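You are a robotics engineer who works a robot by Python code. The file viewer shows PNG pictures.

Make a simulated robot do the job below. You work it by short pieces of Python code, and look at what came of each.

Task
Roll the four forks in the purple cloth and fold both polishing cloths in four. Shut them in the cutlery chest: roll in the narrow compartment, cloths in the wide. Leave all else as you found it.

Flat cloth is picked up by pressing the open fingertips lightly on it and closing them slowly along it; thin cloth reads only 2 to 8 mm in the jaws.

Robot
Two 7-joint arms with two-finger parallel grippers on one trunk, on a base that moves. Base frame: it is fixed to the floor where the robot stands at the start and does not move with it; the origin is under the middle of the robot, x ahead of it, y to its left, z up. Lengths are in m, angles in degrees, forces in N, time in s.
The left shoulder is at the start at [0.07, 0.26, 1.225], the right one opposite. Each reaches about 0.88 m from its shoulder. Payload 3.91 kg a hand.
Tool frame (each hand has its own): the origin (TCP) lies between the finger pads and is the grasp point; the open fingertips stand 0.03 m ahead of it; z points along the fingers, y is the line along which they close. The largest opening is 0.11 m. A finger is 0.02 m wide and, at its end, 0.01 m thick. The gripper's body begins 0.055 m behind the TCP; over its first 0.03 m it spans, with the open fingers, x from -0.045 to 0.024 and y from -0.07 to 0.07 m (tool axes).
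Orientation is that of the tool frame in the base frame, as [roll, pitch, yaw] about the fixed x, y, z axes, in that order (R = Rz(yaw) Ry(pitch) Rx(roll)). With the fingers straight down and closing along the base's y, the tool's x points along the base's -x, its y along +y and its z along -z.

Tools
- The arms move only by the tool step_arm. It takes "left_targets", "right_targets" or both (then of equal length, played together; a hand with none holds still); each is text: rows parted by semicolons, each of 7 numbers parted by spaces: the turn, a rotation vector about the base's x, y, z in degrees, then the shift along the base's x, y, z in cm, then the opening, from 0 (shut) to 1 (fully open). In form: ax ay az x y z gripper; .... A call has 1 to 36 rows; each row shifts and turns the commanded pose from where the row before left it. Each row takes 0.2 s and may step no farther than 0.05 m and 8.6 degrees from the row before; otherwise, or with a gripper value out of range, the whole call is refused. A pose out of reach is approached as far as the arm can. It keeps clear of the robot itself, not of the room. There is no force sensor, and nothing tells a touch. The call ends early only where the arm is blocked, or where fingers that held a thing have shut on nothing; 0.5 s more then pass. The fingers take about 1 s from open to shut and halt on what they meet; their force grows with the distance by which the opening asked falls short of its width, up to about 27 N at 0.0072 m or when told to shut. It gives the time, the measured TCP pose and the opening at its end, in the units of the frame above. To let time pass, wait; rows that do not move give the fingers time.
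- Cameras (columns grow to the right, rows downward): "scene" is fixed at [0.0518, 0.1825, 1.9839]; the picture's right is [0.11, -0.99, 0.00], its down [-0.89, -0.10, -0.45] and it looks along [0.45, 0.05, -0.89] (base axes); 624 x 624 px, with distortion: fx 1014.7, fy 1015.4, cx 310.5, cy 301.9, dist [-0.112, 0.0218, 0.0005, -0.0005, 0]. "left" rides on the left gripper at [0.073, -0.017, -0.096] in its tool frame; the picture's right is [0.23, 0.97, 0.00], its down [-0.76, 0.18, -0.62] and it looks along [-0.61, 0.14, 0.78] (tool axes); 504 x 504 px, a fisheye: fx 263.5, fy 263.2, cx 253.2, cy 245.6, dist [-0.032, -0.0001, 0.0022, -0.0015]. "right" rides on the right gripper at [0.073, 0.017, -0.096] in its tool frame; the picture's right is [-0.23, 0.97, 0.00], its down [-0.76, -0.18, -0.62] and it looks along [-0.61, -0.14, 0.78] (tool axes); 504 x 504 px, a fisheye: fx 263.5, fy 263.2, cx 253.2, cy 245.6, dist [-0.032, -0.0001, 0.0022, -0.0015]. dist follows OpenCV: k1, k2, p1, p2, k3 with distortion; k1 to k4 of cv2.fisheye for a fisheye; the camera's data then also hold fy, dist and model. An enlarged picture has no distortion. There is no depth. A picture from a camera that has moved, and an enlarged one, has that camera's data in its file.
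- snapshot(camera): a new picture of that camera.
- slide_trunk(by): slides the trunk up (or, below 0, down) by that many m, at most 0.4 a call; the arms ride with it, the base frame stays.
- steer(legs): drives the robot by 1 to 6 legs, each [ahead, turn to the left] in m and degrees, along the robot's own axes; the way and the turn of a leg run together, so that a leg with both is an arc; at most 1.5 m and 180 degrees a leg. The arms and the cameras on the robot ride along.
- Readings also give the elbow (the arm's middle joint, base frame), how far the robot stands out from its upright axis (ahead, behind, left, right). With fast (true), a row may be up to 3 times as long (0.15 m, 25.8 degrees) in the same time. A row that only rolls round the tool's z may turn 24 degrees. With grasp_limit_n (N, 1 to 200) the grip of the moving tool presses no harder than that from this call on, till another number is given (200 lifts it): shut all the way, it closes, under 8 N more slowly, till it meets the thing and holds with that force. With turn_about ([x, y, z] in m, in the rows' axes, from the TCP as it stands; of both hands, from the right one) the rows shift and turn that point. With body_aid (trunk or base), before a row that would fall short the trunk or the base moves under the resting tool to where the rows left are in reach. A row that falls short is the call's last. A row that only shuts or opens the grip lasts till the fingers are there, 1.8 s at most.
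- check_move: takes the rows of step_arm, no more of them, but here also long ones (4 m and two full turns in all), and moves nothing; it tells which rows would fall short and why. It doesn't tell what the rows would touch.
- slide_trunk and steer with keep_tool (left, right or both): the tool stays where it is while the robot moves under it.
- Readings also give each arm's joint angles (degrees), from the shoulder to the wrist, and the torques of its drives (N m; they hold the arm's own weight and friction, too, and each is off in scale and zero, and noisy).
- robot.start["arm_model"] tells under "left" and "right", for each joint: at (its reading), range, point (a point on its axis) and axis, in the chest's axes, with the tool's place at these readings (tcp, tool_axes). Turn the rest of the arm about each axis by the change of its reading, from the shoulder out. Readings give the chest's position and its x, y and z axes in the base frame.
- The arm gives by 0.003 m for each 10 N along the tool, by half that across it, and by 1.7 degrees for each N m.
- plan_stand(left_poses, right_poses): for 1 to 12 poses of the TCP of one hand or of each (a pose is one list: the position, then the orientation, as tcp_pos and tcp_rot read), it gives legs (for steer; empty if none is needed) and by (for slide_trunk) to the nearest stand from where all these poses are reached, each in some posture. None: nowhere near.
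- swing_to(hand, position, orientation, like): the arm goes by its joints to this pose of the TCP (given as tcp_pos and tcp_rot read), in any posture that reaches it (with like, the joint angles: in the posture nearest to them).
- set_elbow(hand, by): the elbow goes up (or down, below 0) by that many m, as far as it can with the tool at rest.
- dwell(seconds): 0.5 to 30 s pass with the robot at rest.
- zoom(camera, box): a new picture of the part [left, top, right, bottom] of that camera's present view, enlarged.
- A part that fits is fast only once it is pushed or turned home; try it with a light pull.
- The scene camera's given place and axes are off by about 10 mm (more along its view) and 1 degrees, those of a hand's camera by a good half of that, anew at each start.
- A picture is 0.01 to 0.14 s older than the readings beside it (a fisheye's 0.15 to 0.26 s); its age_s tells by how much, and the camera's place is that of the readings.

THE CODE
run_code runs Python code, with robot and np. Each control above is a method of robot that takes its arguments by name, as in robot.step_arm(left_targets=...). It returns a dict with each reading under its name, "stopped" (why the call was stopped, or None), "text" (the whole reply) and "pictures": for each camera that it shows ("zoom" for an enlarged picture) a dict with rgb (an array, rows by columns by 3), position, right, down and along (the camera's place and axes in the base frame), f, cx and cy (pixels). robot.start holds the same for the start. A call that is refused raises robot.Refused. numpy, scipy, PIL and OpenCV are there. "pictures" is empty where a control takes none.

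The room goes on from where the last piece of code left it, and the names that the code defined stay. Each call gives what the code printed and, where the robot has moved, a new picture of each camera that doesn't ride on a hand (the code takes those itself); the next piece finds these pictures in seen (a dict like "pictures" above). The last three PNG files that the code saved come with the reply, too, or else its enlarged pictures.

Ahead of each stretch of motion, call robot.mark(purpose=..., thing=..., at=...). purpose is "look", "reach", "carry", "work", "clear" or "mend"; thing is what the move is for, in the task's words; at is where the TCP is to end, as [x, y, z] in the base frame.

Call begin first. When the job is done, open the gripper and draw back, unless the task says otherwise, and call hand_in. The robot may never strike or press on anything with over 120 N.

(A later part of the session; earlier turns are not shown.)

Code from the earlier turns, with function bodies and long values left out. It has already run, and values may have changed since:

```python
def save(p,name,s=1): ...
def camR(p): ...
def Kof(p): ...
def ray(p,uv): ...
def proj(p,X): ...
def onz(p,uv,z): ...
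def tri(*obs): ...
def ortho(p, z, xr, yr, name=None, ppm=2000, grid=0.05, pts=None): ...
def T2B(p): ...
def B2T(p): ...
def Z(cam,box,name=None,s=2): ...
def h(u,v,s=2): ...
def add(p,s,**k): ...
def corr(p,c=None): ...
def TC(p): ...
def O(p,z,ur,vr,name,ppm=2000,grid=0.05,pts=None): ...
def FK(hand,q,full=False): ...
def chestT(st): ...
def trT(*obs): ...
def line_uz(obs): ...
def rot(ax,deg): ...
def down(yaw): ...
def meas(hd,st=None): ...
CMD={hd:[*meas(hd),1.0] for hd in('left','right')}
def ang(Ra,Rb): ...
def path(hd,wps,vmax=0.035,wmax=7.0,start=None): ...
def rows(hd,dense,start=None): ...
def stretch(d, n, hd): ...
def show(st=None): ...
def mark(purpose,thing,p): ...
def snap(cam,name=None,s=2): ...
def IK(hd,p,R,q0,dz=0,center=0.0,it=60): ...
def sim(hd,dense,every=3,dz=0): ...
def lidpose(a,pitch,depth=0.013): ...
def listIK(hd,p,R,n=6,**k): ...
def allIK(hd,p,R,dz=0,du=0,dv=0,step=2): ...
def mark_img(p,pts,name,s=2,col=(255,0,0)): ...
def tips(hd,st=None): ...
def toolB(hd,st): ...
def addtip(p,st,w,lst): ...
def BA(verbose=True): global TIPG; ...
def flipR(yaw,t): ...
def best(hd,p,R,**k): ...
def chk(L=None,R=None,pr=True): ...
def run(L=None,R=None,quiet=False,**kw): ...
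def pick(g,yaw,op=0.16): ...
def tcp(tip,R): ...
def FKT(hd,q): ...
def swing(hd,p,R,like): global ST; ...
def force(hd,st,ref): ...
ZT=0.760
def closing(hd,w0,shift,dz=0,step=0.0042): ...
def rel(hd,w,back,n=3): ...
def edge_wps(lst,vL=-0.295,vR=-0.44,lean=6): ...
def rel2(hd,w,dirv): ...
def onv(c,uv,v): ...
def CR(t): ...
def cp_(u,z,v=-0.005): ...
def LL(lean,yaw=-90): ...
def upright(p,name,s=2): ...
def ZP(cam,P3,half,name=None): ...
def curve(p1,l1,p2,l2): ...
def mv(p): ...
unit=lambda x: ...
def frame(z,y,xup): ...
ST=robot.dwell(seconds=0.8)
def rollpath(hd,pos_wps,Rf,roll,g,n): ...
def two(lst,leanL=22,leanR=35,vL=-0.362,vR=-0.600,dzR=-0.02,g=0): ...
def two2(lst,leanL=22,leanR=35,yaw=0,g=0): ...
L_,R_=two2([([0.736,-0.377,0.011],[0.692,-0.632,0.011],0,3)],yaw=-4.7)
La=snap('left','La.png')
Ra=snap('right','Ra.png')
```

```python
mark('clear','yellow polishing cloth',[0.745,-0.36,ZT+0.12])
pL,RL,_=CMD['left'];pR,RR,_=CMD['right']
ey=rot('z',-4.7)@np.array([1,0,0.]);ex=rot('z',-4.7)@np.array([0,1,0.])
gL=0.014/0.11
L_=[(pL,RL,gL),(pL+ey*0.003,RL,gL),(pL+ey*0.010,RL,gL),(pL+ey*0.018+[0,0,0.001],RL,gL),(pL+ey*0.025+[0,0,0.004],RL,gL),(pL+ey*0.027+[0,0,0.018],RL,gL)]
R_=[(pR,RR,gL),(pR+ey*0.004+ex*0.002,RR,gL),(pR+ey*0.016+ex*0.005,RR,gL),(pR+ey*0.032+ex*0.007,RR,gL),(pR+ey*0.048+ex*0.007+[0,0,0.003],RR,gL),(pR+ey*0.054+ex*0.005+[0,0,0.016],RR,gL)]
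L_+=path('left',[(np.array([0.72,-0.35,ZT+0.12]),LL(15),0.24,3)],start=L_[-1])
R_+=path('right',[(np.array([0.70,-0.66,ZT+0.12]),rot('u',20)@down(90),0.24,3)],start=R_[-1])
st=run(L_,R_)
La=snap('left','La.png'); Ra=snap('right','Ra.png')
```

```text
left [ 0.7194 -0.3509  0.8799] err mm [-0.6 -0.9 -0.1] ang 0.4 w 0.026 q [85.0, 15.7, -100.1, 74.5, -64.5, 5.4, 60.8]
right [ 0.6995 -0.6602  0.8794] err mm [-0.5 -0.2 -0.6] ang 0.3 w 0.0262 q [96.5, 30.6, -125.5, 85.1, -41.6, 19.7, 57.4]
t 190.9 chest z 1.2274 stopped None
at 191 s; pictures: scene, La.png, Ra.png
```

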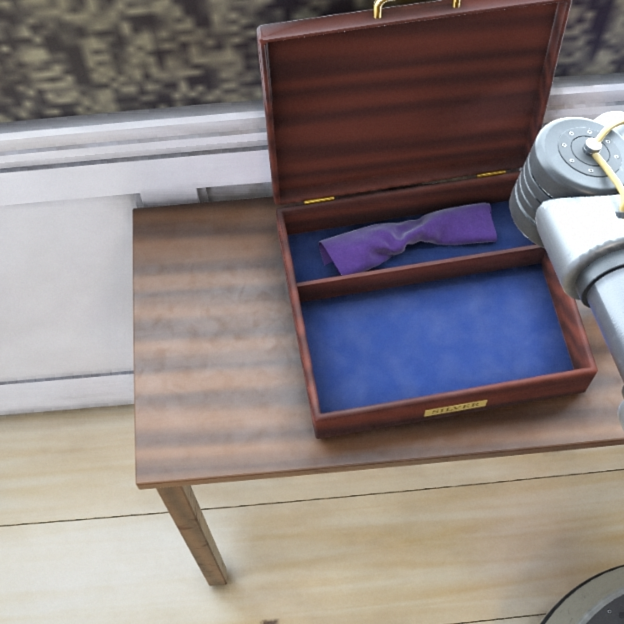

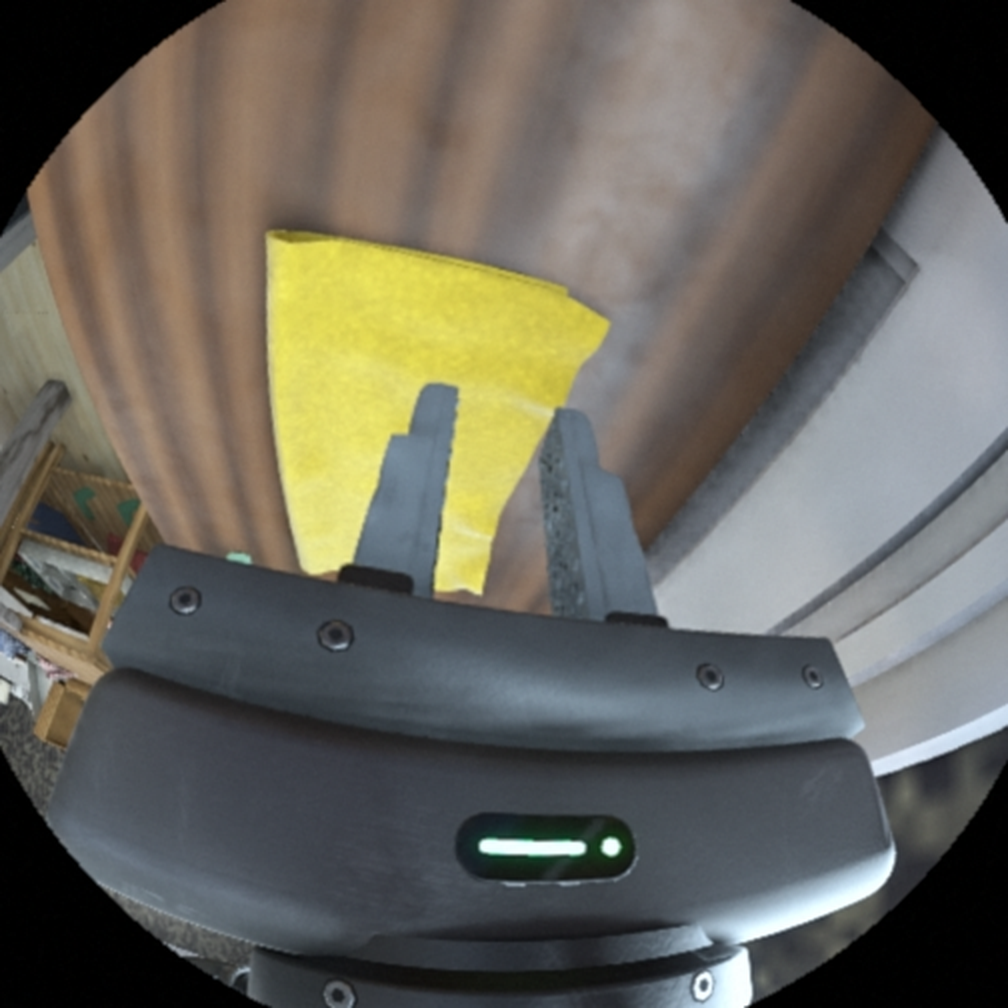

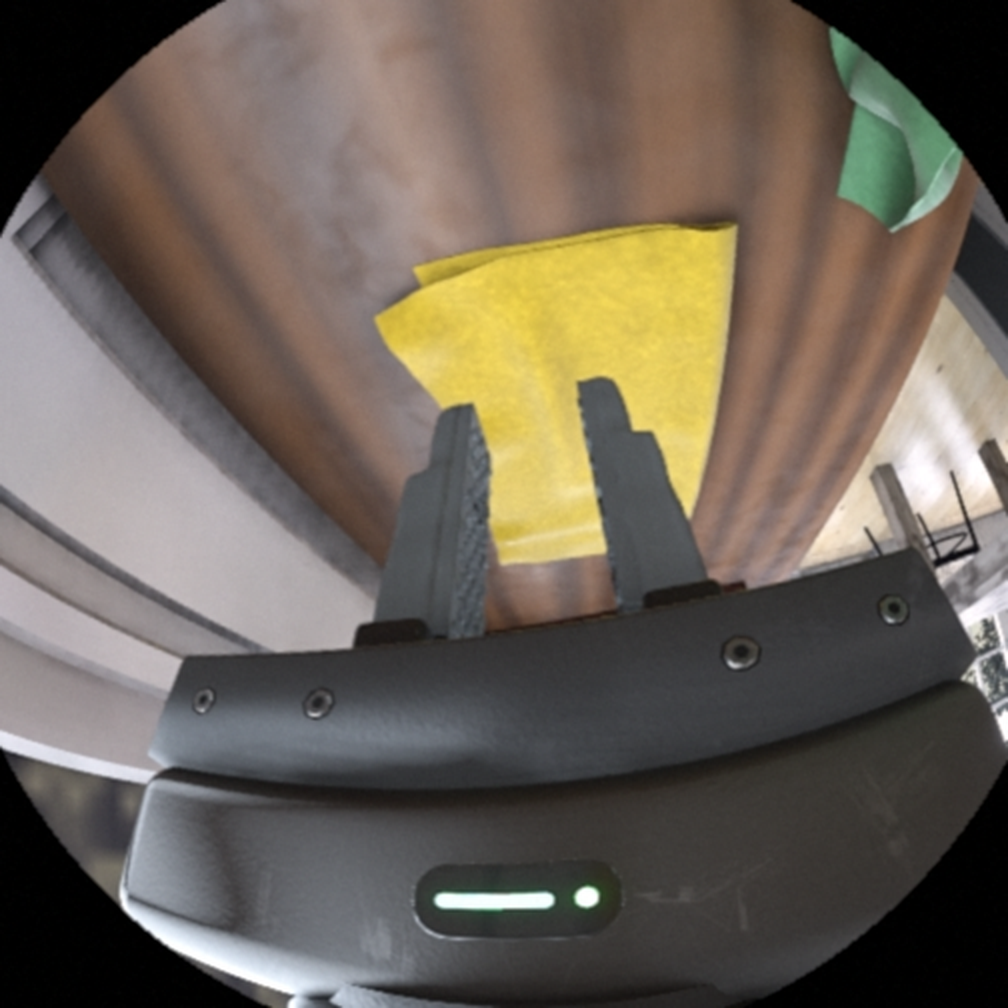

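```python
O(La,ZT+0.003,(0.52,0.84),(-0.70,-0.30),'OL.png',2400,0.05)
O(Ra,ZT+0.003,(0.52,0.84),(-0.70,-0.30),'OR.png',2400,0.05)
for n,p,pts in [('L',La,[(267,231),(568,287),(610,323),(302,573),(481,595)]),('R',Ra,[(737,224),(414,269),(374,320),(500,563)])]:
    print(n,[onz(TC(p),h(*x),ZT+0.003).round(3) for x in pts])
print(trT((La,h(610,323)),(Ra,h(500,563))),trT((La,h(481,595)),(Ra,h(374,320))))
```

```text
L [array([ 0.613, -0.354,  0.763]), array([ 0.744, -0.359,  0.763]), array([ 0.767, -0.372,  0.763]), array([ 0.603, -0.669,  0.763]), array([ 0.76 , -0.654,  0.763])]
R [array([ 0.604, -0.649,  0.763]), array([ 0.738, -0.654,  0.763]), array([ 0.763, -0.634,  0.763]), array([ 0.767, -0.374,  0.763])]
(array([ 0.7675, -0.3723,  0.7621]), array([0.0002, 0.0002])) (array([ 0.759 , -0.6396,  0.7703]), array([0.0012, 0.0012]))
at 191 s; pictures: OL.png, OR.png
```

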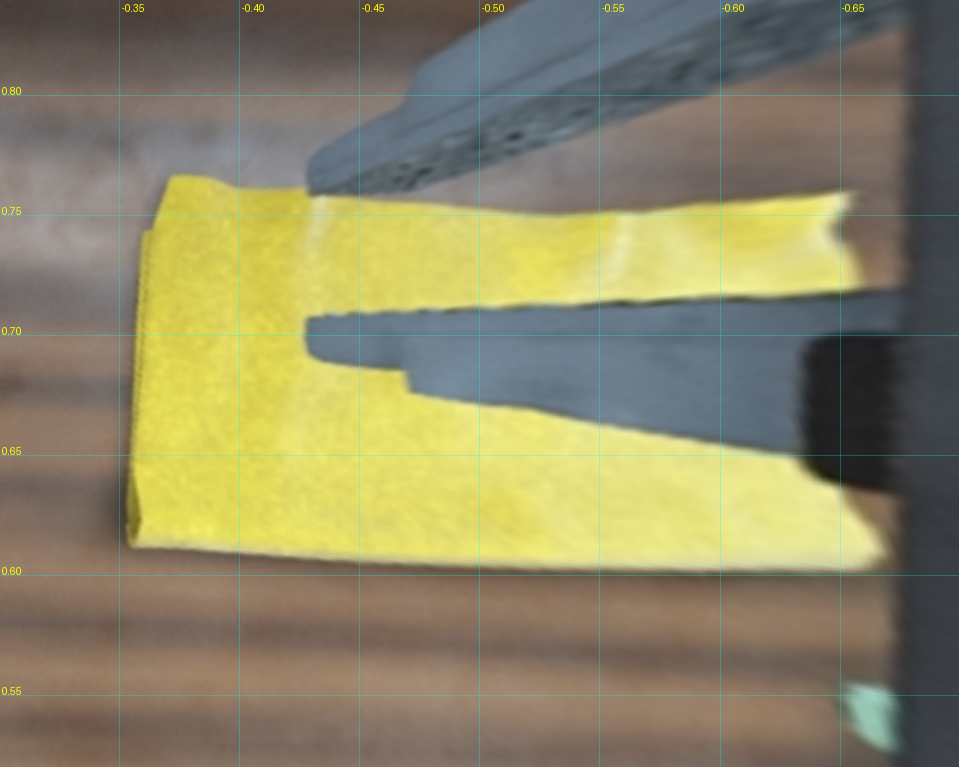

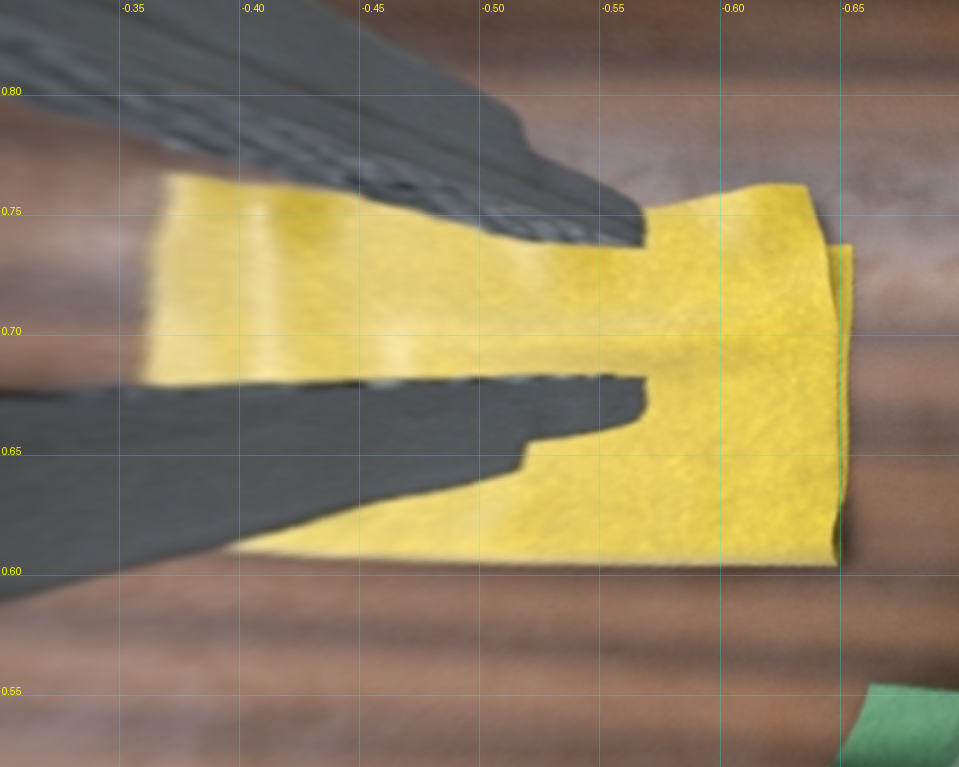

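```python
Z1=ZP('right',np.array([0.74,-0.62,ZT]),70,'Z1.png'); Z2=ZP('left',np.array([0.74,-0.39,ZT]),70,'Z2.png');Z3=ZP('left',np.array([0.73,-0.60,ZT]),35,'Z3.png')
for lean in (0,6,10,14):
    RL=LL(lean);RR=down(90)
    L_=path('left',[(tcp([0.760,-0.386,ZT],RL),RL,0.24,4)]);R_=path('right',[(tcp([0.752,-0.625,ZT],RR),RR,0.24,4)])
    print(lean,chk(L_,R_,False))
```

```text
0 True
6 True
10 True
14 True
at 191 s; pictures: scene, Z1.png, Z2.png, Z3.png
```

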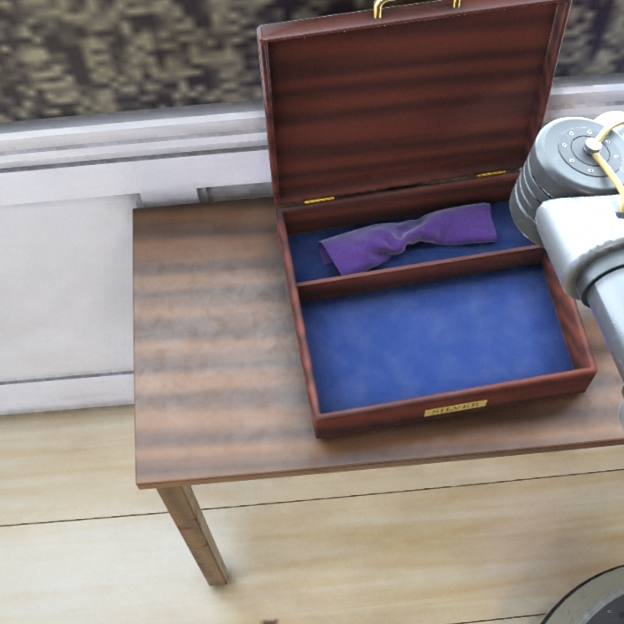

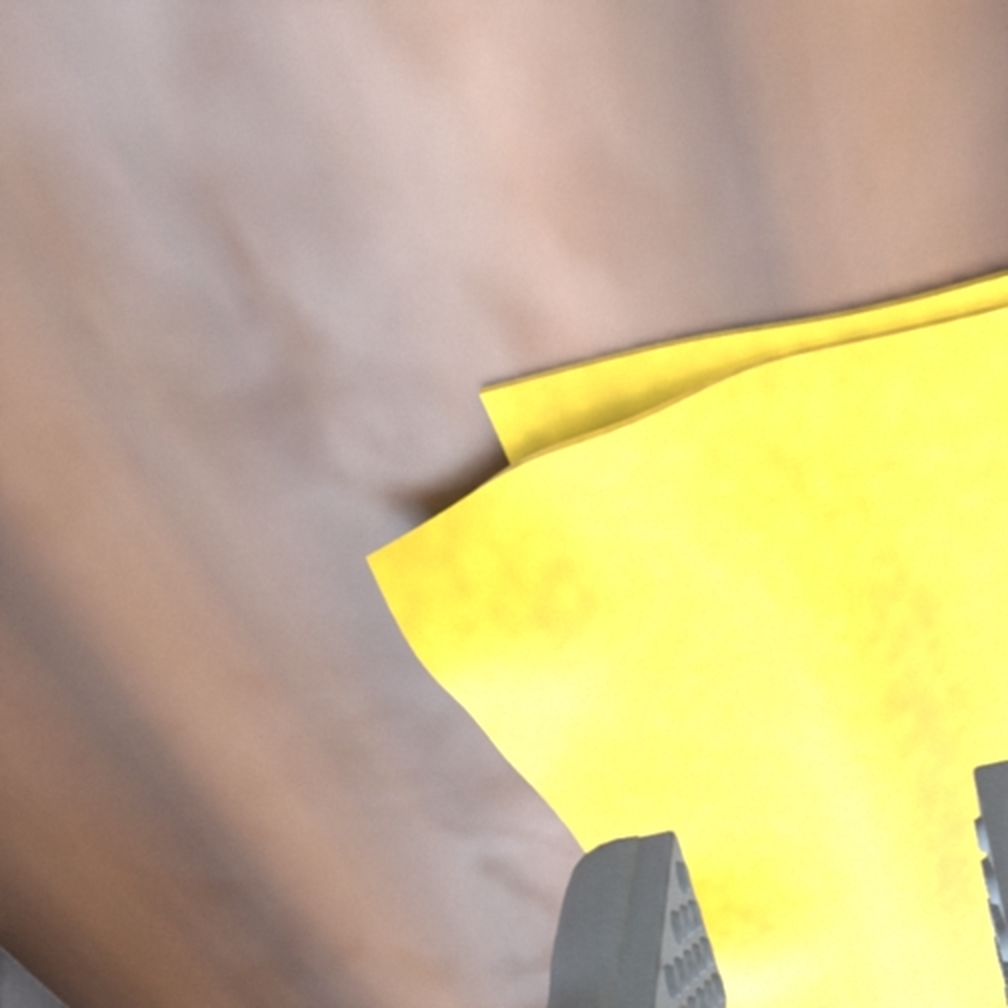

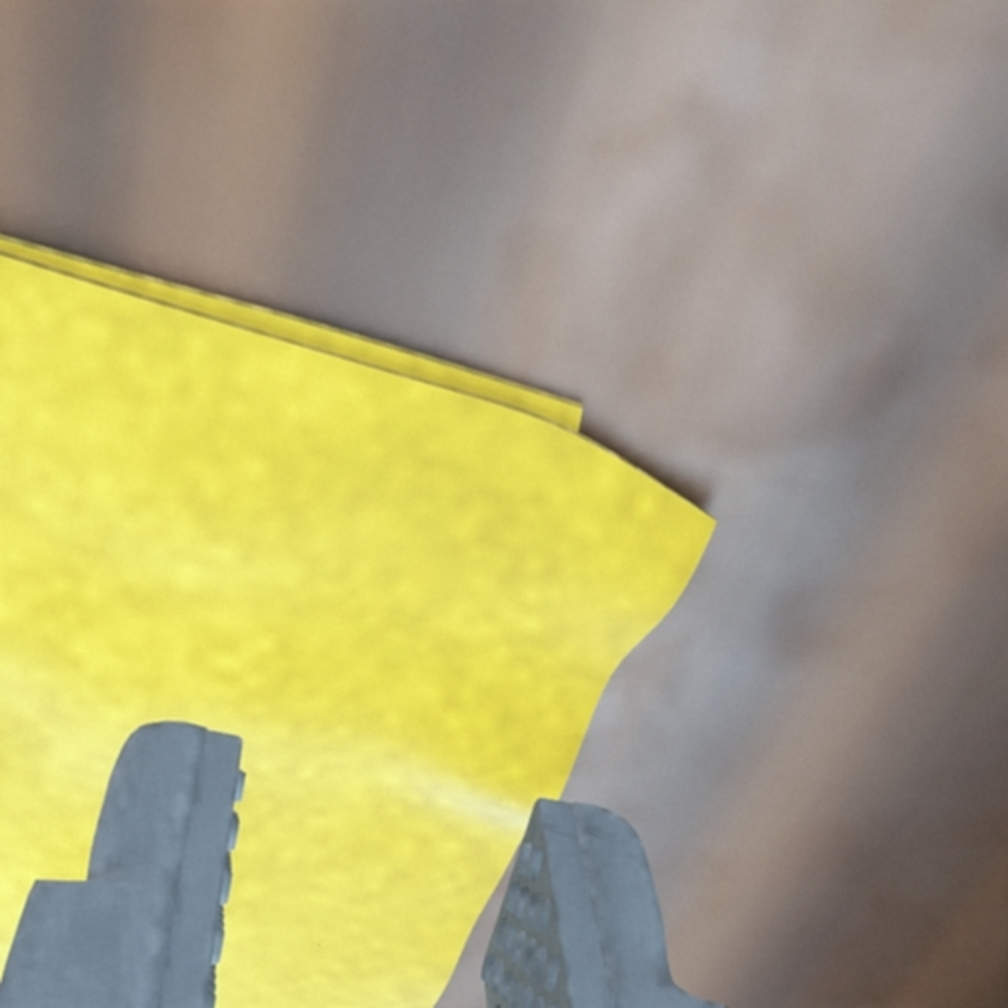

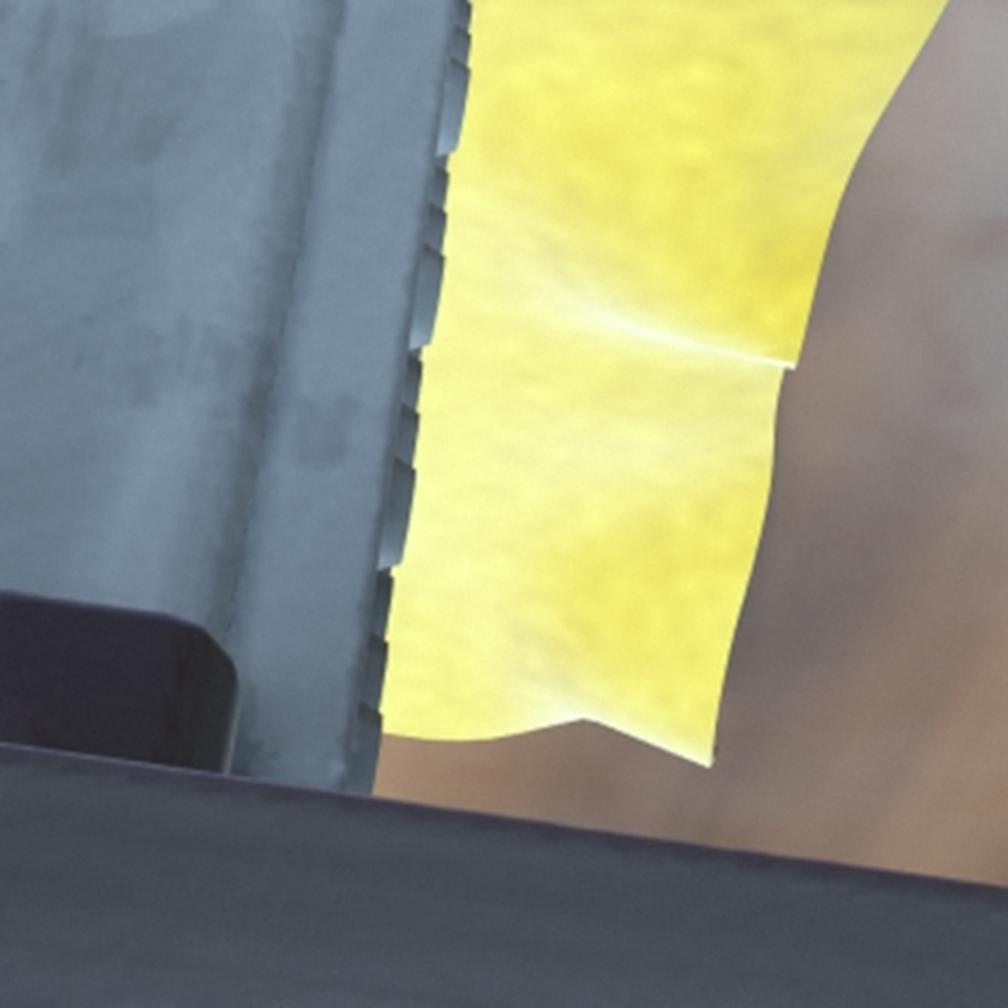

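```python
for t in (0,-4,-7,-10):
    RL=rot('v',-t)@LL(0);RR=rot('v',-t)@down(90)
    L_=path('left',[(tcp([0.766,-0.384,ZT],RL),RL,0.2,4)]);R_=path('right',[(tcp([0.760,-0.628,ZT],RR),RR,0.2,4)])
    print(t,chk(L_,None,False),chk(None,R_,False),RL[:,2].round(2))
Zl=ZP('left',np.array([0.76,-0.38,ZT]),30,'Z1.png');Zr=ZP('right',np.array([0.76,-0.39,ZT]),22,'Z2.png')
```

```text
0 True True [ 0.  0. -1.]
left hand would fall short: row 4 (row 4: joint 3 at its end (1 is at the shoulder); short by 0.004 m and 1.0 degrees; another posture of the arm reaches the last pose; with body_aid the robot looks for a place from which the rows are in reach)
-4 False True [-0.07  0.   -1.  ]
left hand would fall short: row 4 (row 4: joint 3 at its end (1 is at the shoulder); short by 0.011 m and 3.0 degrees; another posture of the arm reaches the last pose; with body_aid the robot looks for a place from which the rows are in reach)
-7 False True [-0.12  0.   -0.99]
left hand would fall short: row 4 (row 4: joint 3 at its end (1 is at the shoulder); short by 0.017 m and 5.0 degrees; another posture of the arm reaches the last pose; with body_aid the robot looks for a place from which the rows are in reach)
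right hand would fall short: row 4 (row 4: joint 3 at its end (1 is at the shoulder); short by 0.005 m and 1.0 degrees; another posture of the arm reaches the last pose; with body_aid the robot looks for a place from which the rows are in reach)
-10 False False [-0.17  0.   -0.98]
at 191 s; pictures: scene, Z1.png, Z2.png
```

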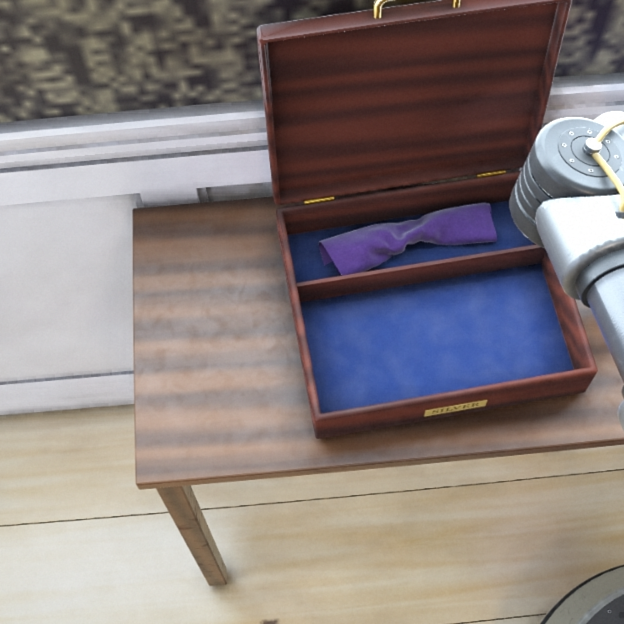

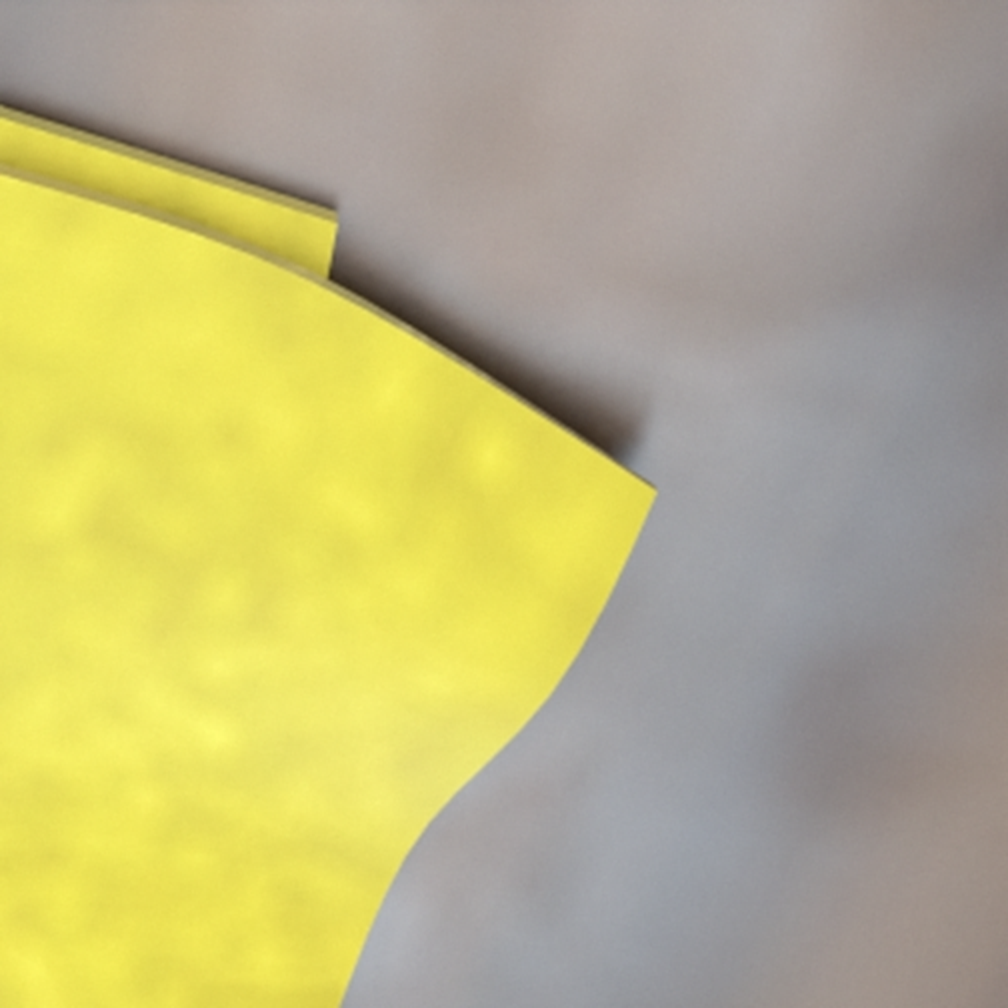

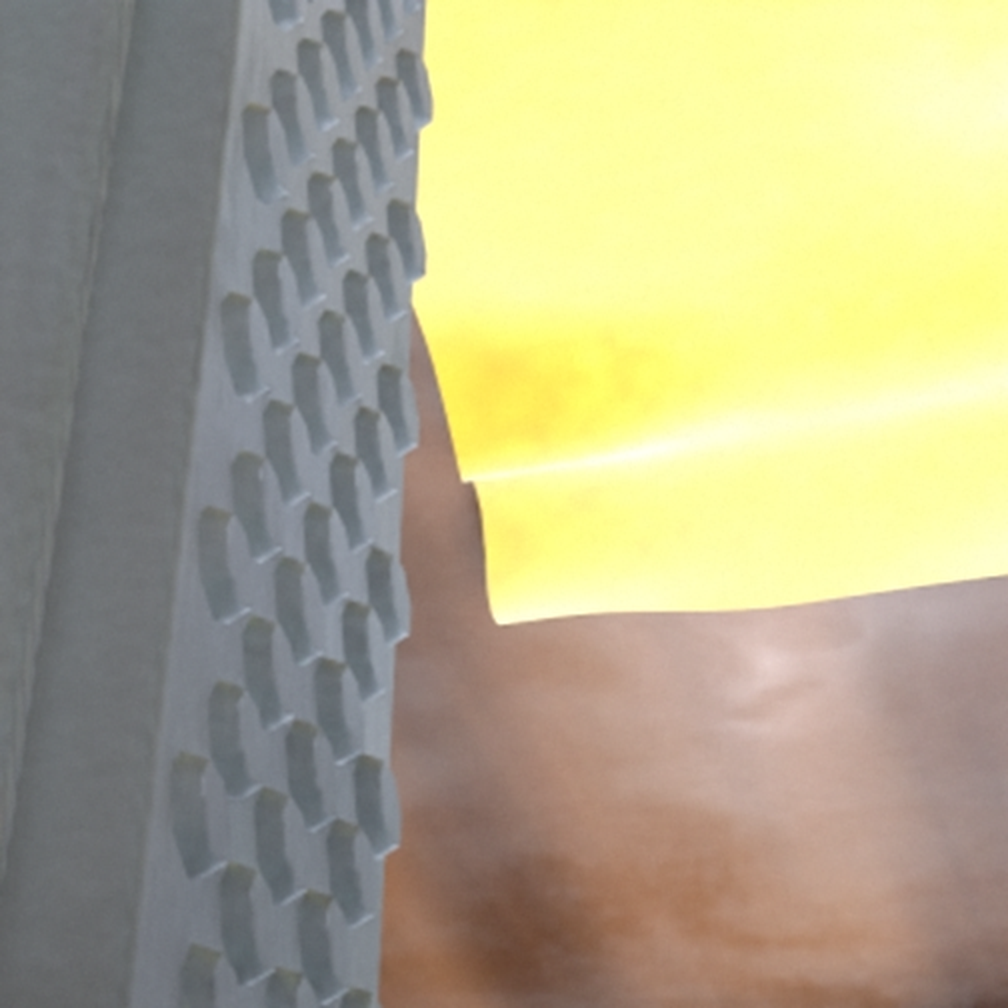

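```python
mark('mend','yellow polishing cloth',[0.761,-0.385,ZT+0.031])
RL=LL(3);RR=rot('v',3)@down(90)
gg=0.026/0.11
L_=path('left',[(tcp([0.758,-0.383,ZT+0.025],RL),RL,gg,4),(tcp([0.761,-0.385,ZT+0.0005],RL),RL,gg,3)])
R_=path('right',[(tcp([0.753,-0.627,ZT+0.025],RR),RR,gg,4),(tcp([0.756,-0.626,ZT+0.001],RR),RR,gg,3)])
ref=ST
st=run(L_,R_)
print(force('left',st,ref),force('right',st,ref))
Z1=Z('right',[160,130,360,280],'Z1.png'); Z2=Z('left',[150,130,350,280],'Z2.png')
```

```text
left [ 0.7601 -0.384   0.7932] err mm [-0.9 -0.6  2.7] ang 0.2 w 0.0262 q [78.3, -10.1, -117.9, 28.9, -64.2, 18.0, 47.4]
right [ 0.7564 -0.6249  0.7918] err mm [-1.2  1.1  0.8] ang 0.5 w 0.026 q [82.5, 3.3, -126.5, 42.1, -60.7, 22.9, 44.8]
t 192.9 chest z 1.2256 stopped None
[-2.6 -0.6  6.7] [ 0.9  3.6 -3.6]
at 193 s; pictures: scene, Z1.png, Z2.png
```

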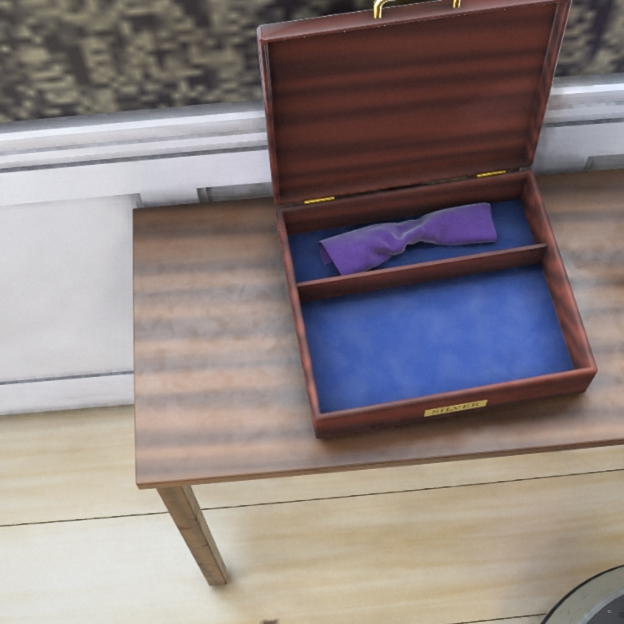

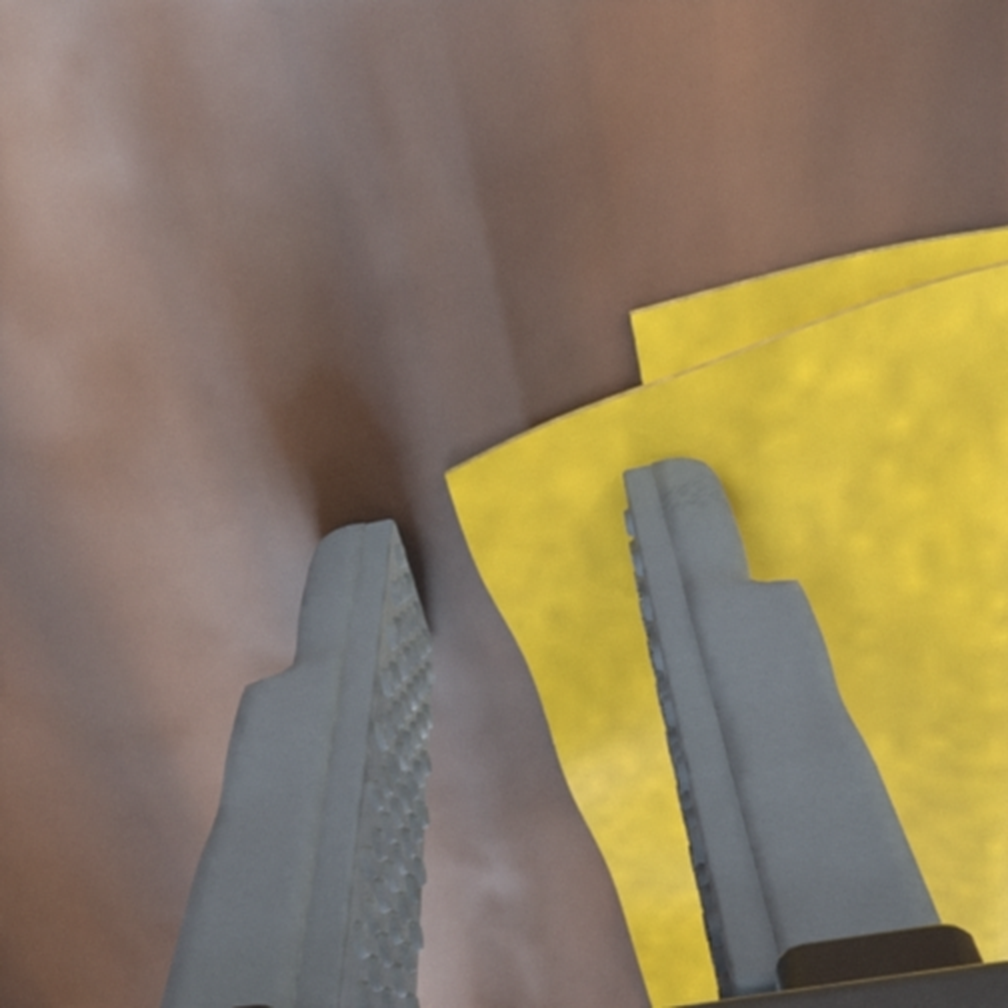

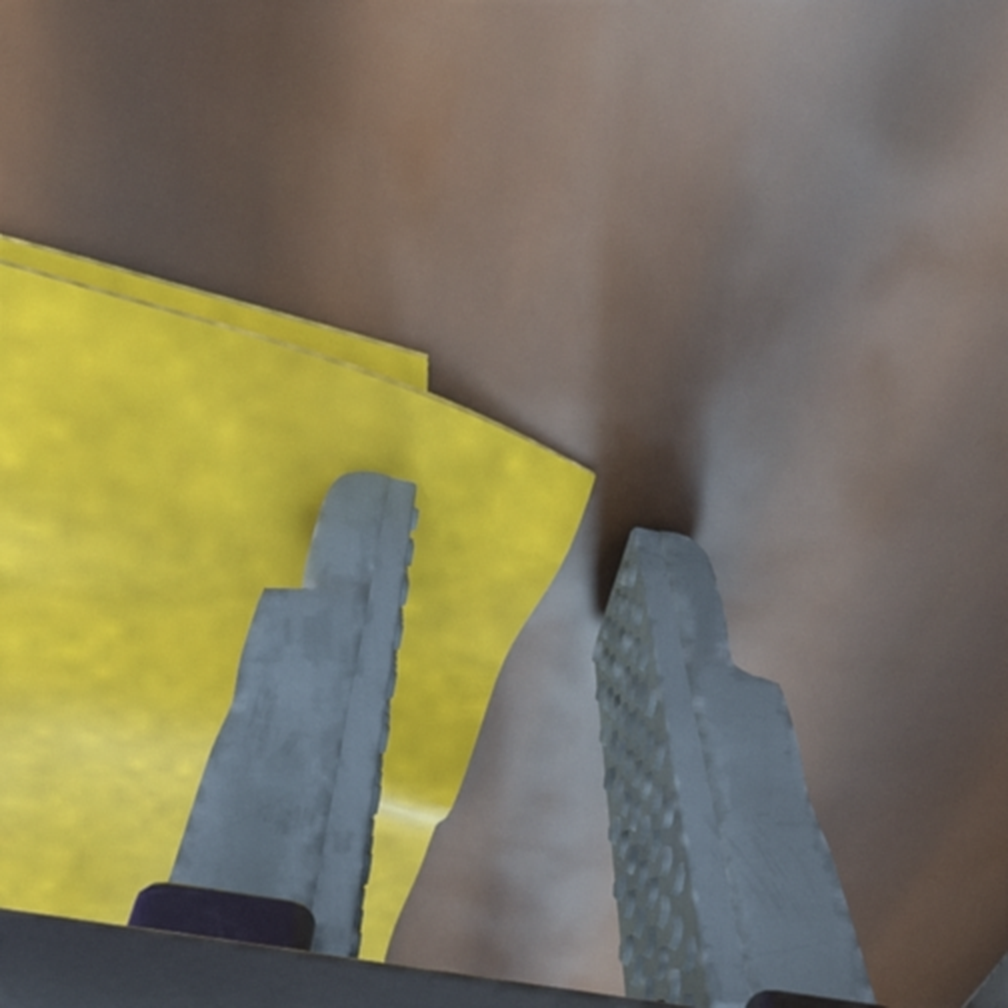

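```python
st=run(closing('left',0.026,[-0.011,0,0]),closing('right',0.026,[-0.011,0,0]))
Z1=Z('right',[160,130,360,280],'Z1.png'); Z2=Z('left',[150,130,350,280],'Z2.png')
```

```text
left [ 0.7513 -0.3848  0.7931] err mm [ 1.3 -1.4  2.6] ang 0.6 w 0.002 q [78.8, -7.3, -114.1, 36.1, -65.0, 12.5, 49.8]
right [ 0.7464 -0.6253  0.7922] err mm [-0.1  0.7  1.2] ang 0.5 w 0.002 q [83.2, 5.8, -124.2, 48.1, -61.0, 19.2, 46.8]
t 194.7 chest z 1.2255 stopped None
at 195 s; pictures: scene, Z1.png, Z2.png
```

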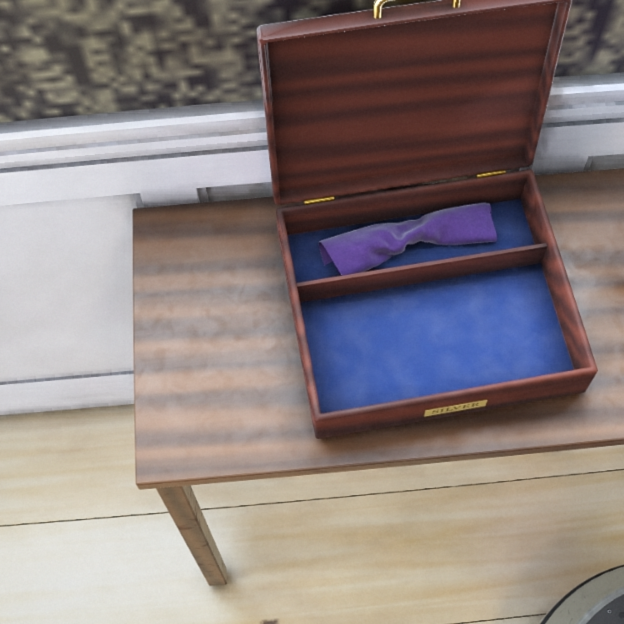

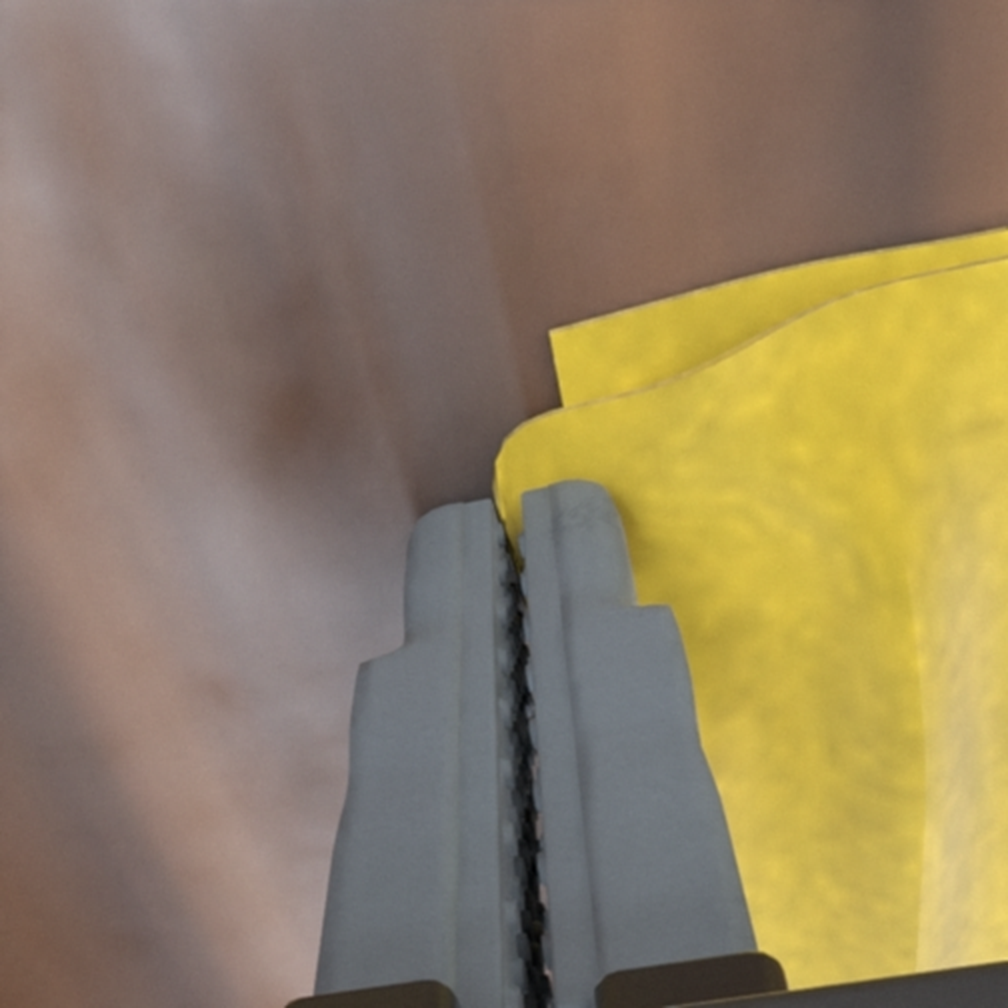

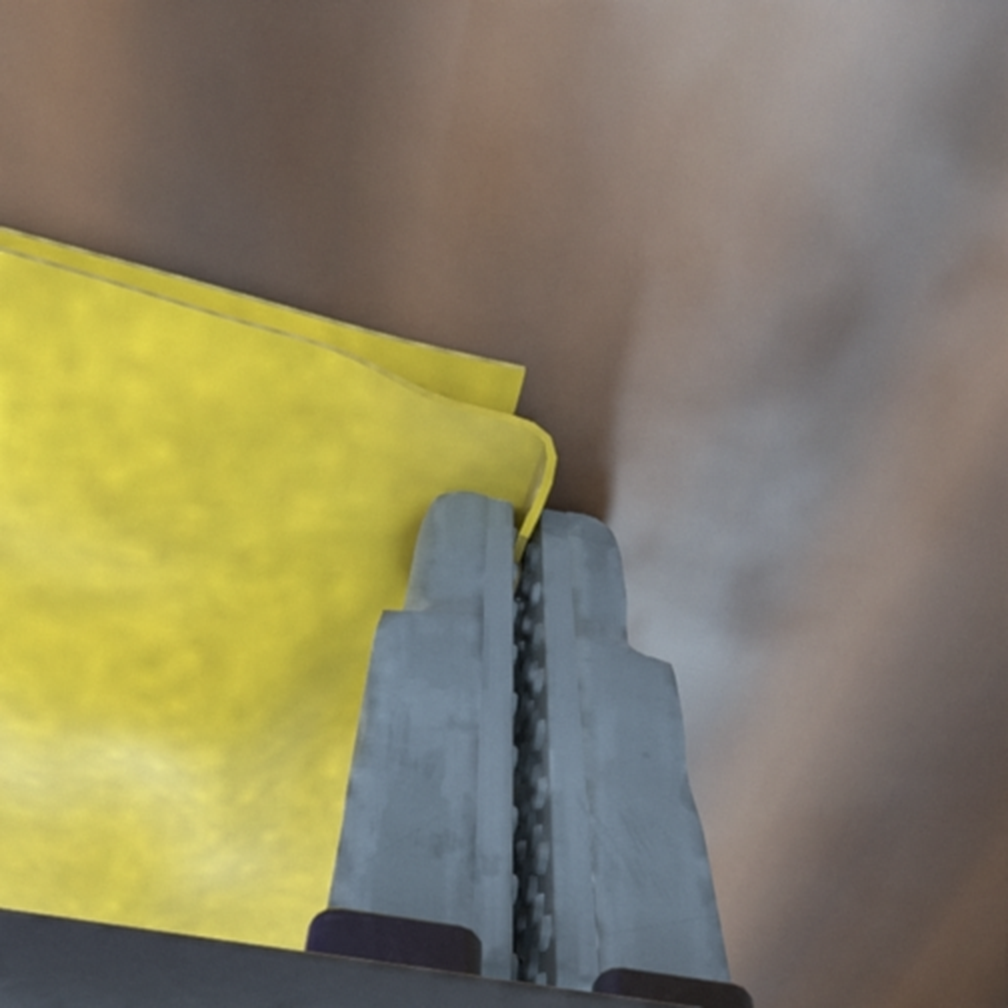

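```python
mark('mend','yellow polishing cloth',[0.728,-0.373,ZT+0.04])
def lr(lst,yaw=-2,dU=-0.006,lean=(5,3),g=0):
    L=[];R=[]
    for u,z,vl,vr,t,n in lst:
        RL=rot('z',yaw)@rot('v',-t)@LL(lean[0]);RR=rot('z',yaw)@rot('v',-t)@rot('u',lean[1])@down(90)
        L.append((tcp([u,vl,ZT+z],RL),RL,g,n));R.append((tcp([u+dU,vr,ZT+z],RR),RR,g,n))
    return path('left',L),path('right',R)
L_,R_=lr([(0.742,0.03,-0.380,-0.630,3,2),(0.712,0.08,-0.374,-0.636,8,2),(0.668,0.114,-0.371,-0.637,10,2),(0.632,0.124,-0.370,-0.637,8,2),(0.668,0.096,-0.371,-0.637,8,3),(0.703,0.056,-0.372,-0.638,6,2),(0.719,0.024,-0.373,-0.639,3,2),(0.725,0.010,-0.373,-0.639,0,2)])
st=run(L_,R_)
La=snap('left','La.png'); Ra=snap('right','Ra.png')
```

```text
left [ 0.7244 -0.3736  0.8011] err mm [-0.7 -3.2  1.2] ang 0.7 w 0.002 q [81.3, 2.3, -112.3, 57.6, -61.3, 6.9, 57.6]
right [ 0.7187 -0.6381  0.8008] err mm [-0.2  2.5  0.8] ang 0.2 w 0.002 q [84.0, 17.1, -116.5, 67.4, -59.2, 7.0, 53.9]
t 198.6 chest z 1.2274 stopped None
at 199 s; pictures: scene, La.png, Ra.png
```

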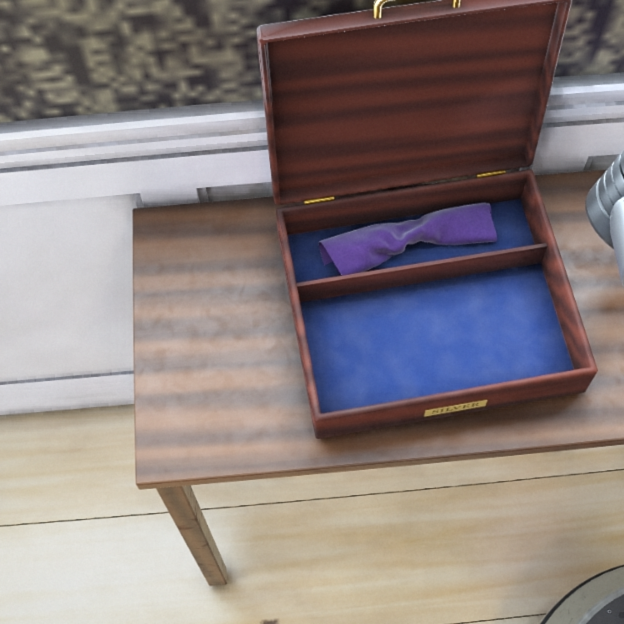

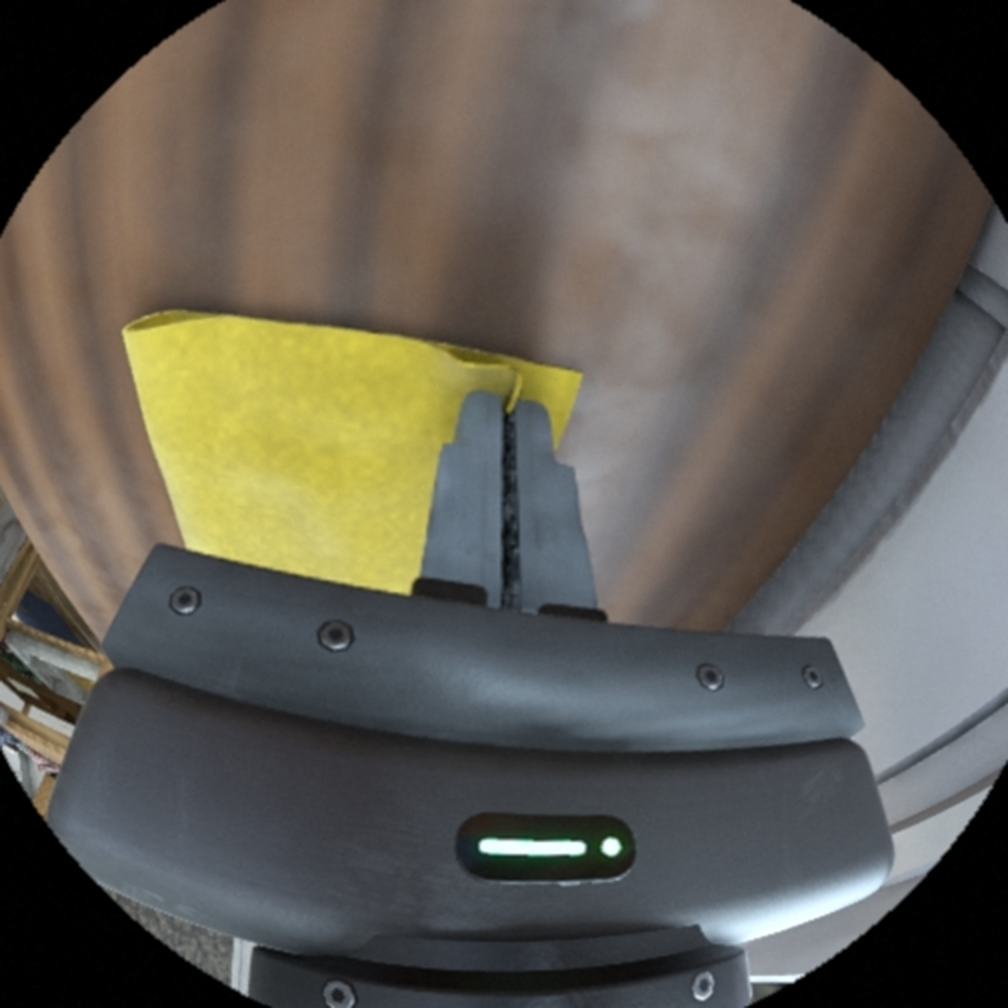

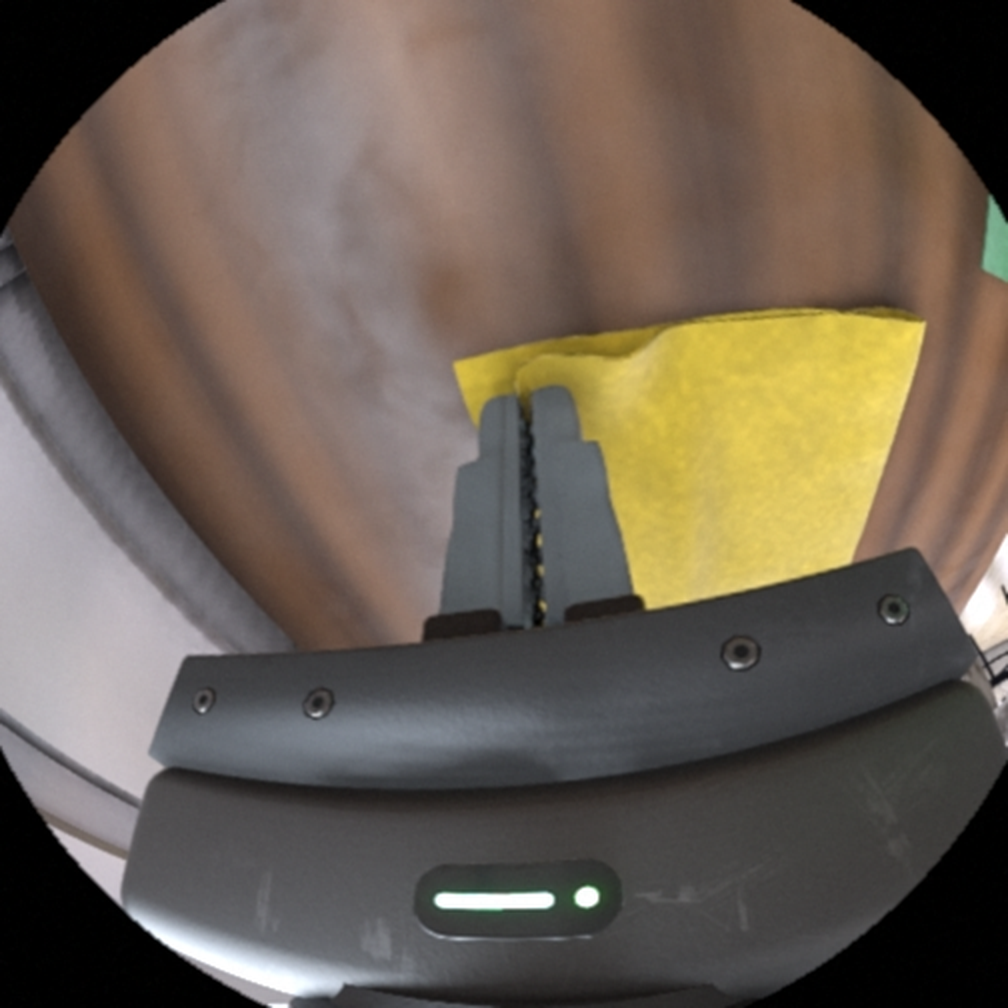

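```python
for n,p,pts in [('L',La,[(583,374),(123,329)]),('R',Ra,[(454,362),(925,322)])]:
    print(n,[onz(TC(p),h(*x),ZT+0.003).round(3) for x in pts])
pL,RL,_=CMD['left'];pR,RR,_=CMD['right']
gL=0.014/0.11;ey=np.array([1,0,0.])
def rl(p,R,dv): return [(p+[0,dv,0],R,gL),(p+ey*0.003+[0,dv,0],R,gL),(p+ey*0.010+[0,dv,0],R,gL),(p+ey*0.017+[0,dv,0.002],R,gL),(p+ey*0.021+[0,dv,0.016],R,gL)]
L_=rl(pL,RL,-0.002);R_=rl(pR,RR,0.002)
R1=down(-2)
L_+=path('left',[(np.array([0.735,-0.39,ZT+0.10]),down(-80),0.2,2),(np.array([0.675,-0.495,ZT+0.13]),R1,0.40,11)],start=L_[-1])
R_+=path('right',[(np.array([0.725,-0.66,ZT+0.11]),rot('u',10)@down(90),0.2,2),(np.array([0.68,-0.76,ZT+0.17]),rot('u',25)@down(90),0.24,6)],start=R_[-1])
R_+=[R_[-1]]*(len(L_)-len(R_))
print(chk(L_,R_,True))
```

```text
L [array([ 0.746, -0.36 ,  0.763]), array([ 0.596, -0.362,  0.763])]
R [array([ 0.736, -0.657,  0.763]), array([ 0.582, -0.642,  0.763])]
every row is in reach
True
at 199 s; pictures: scene
```

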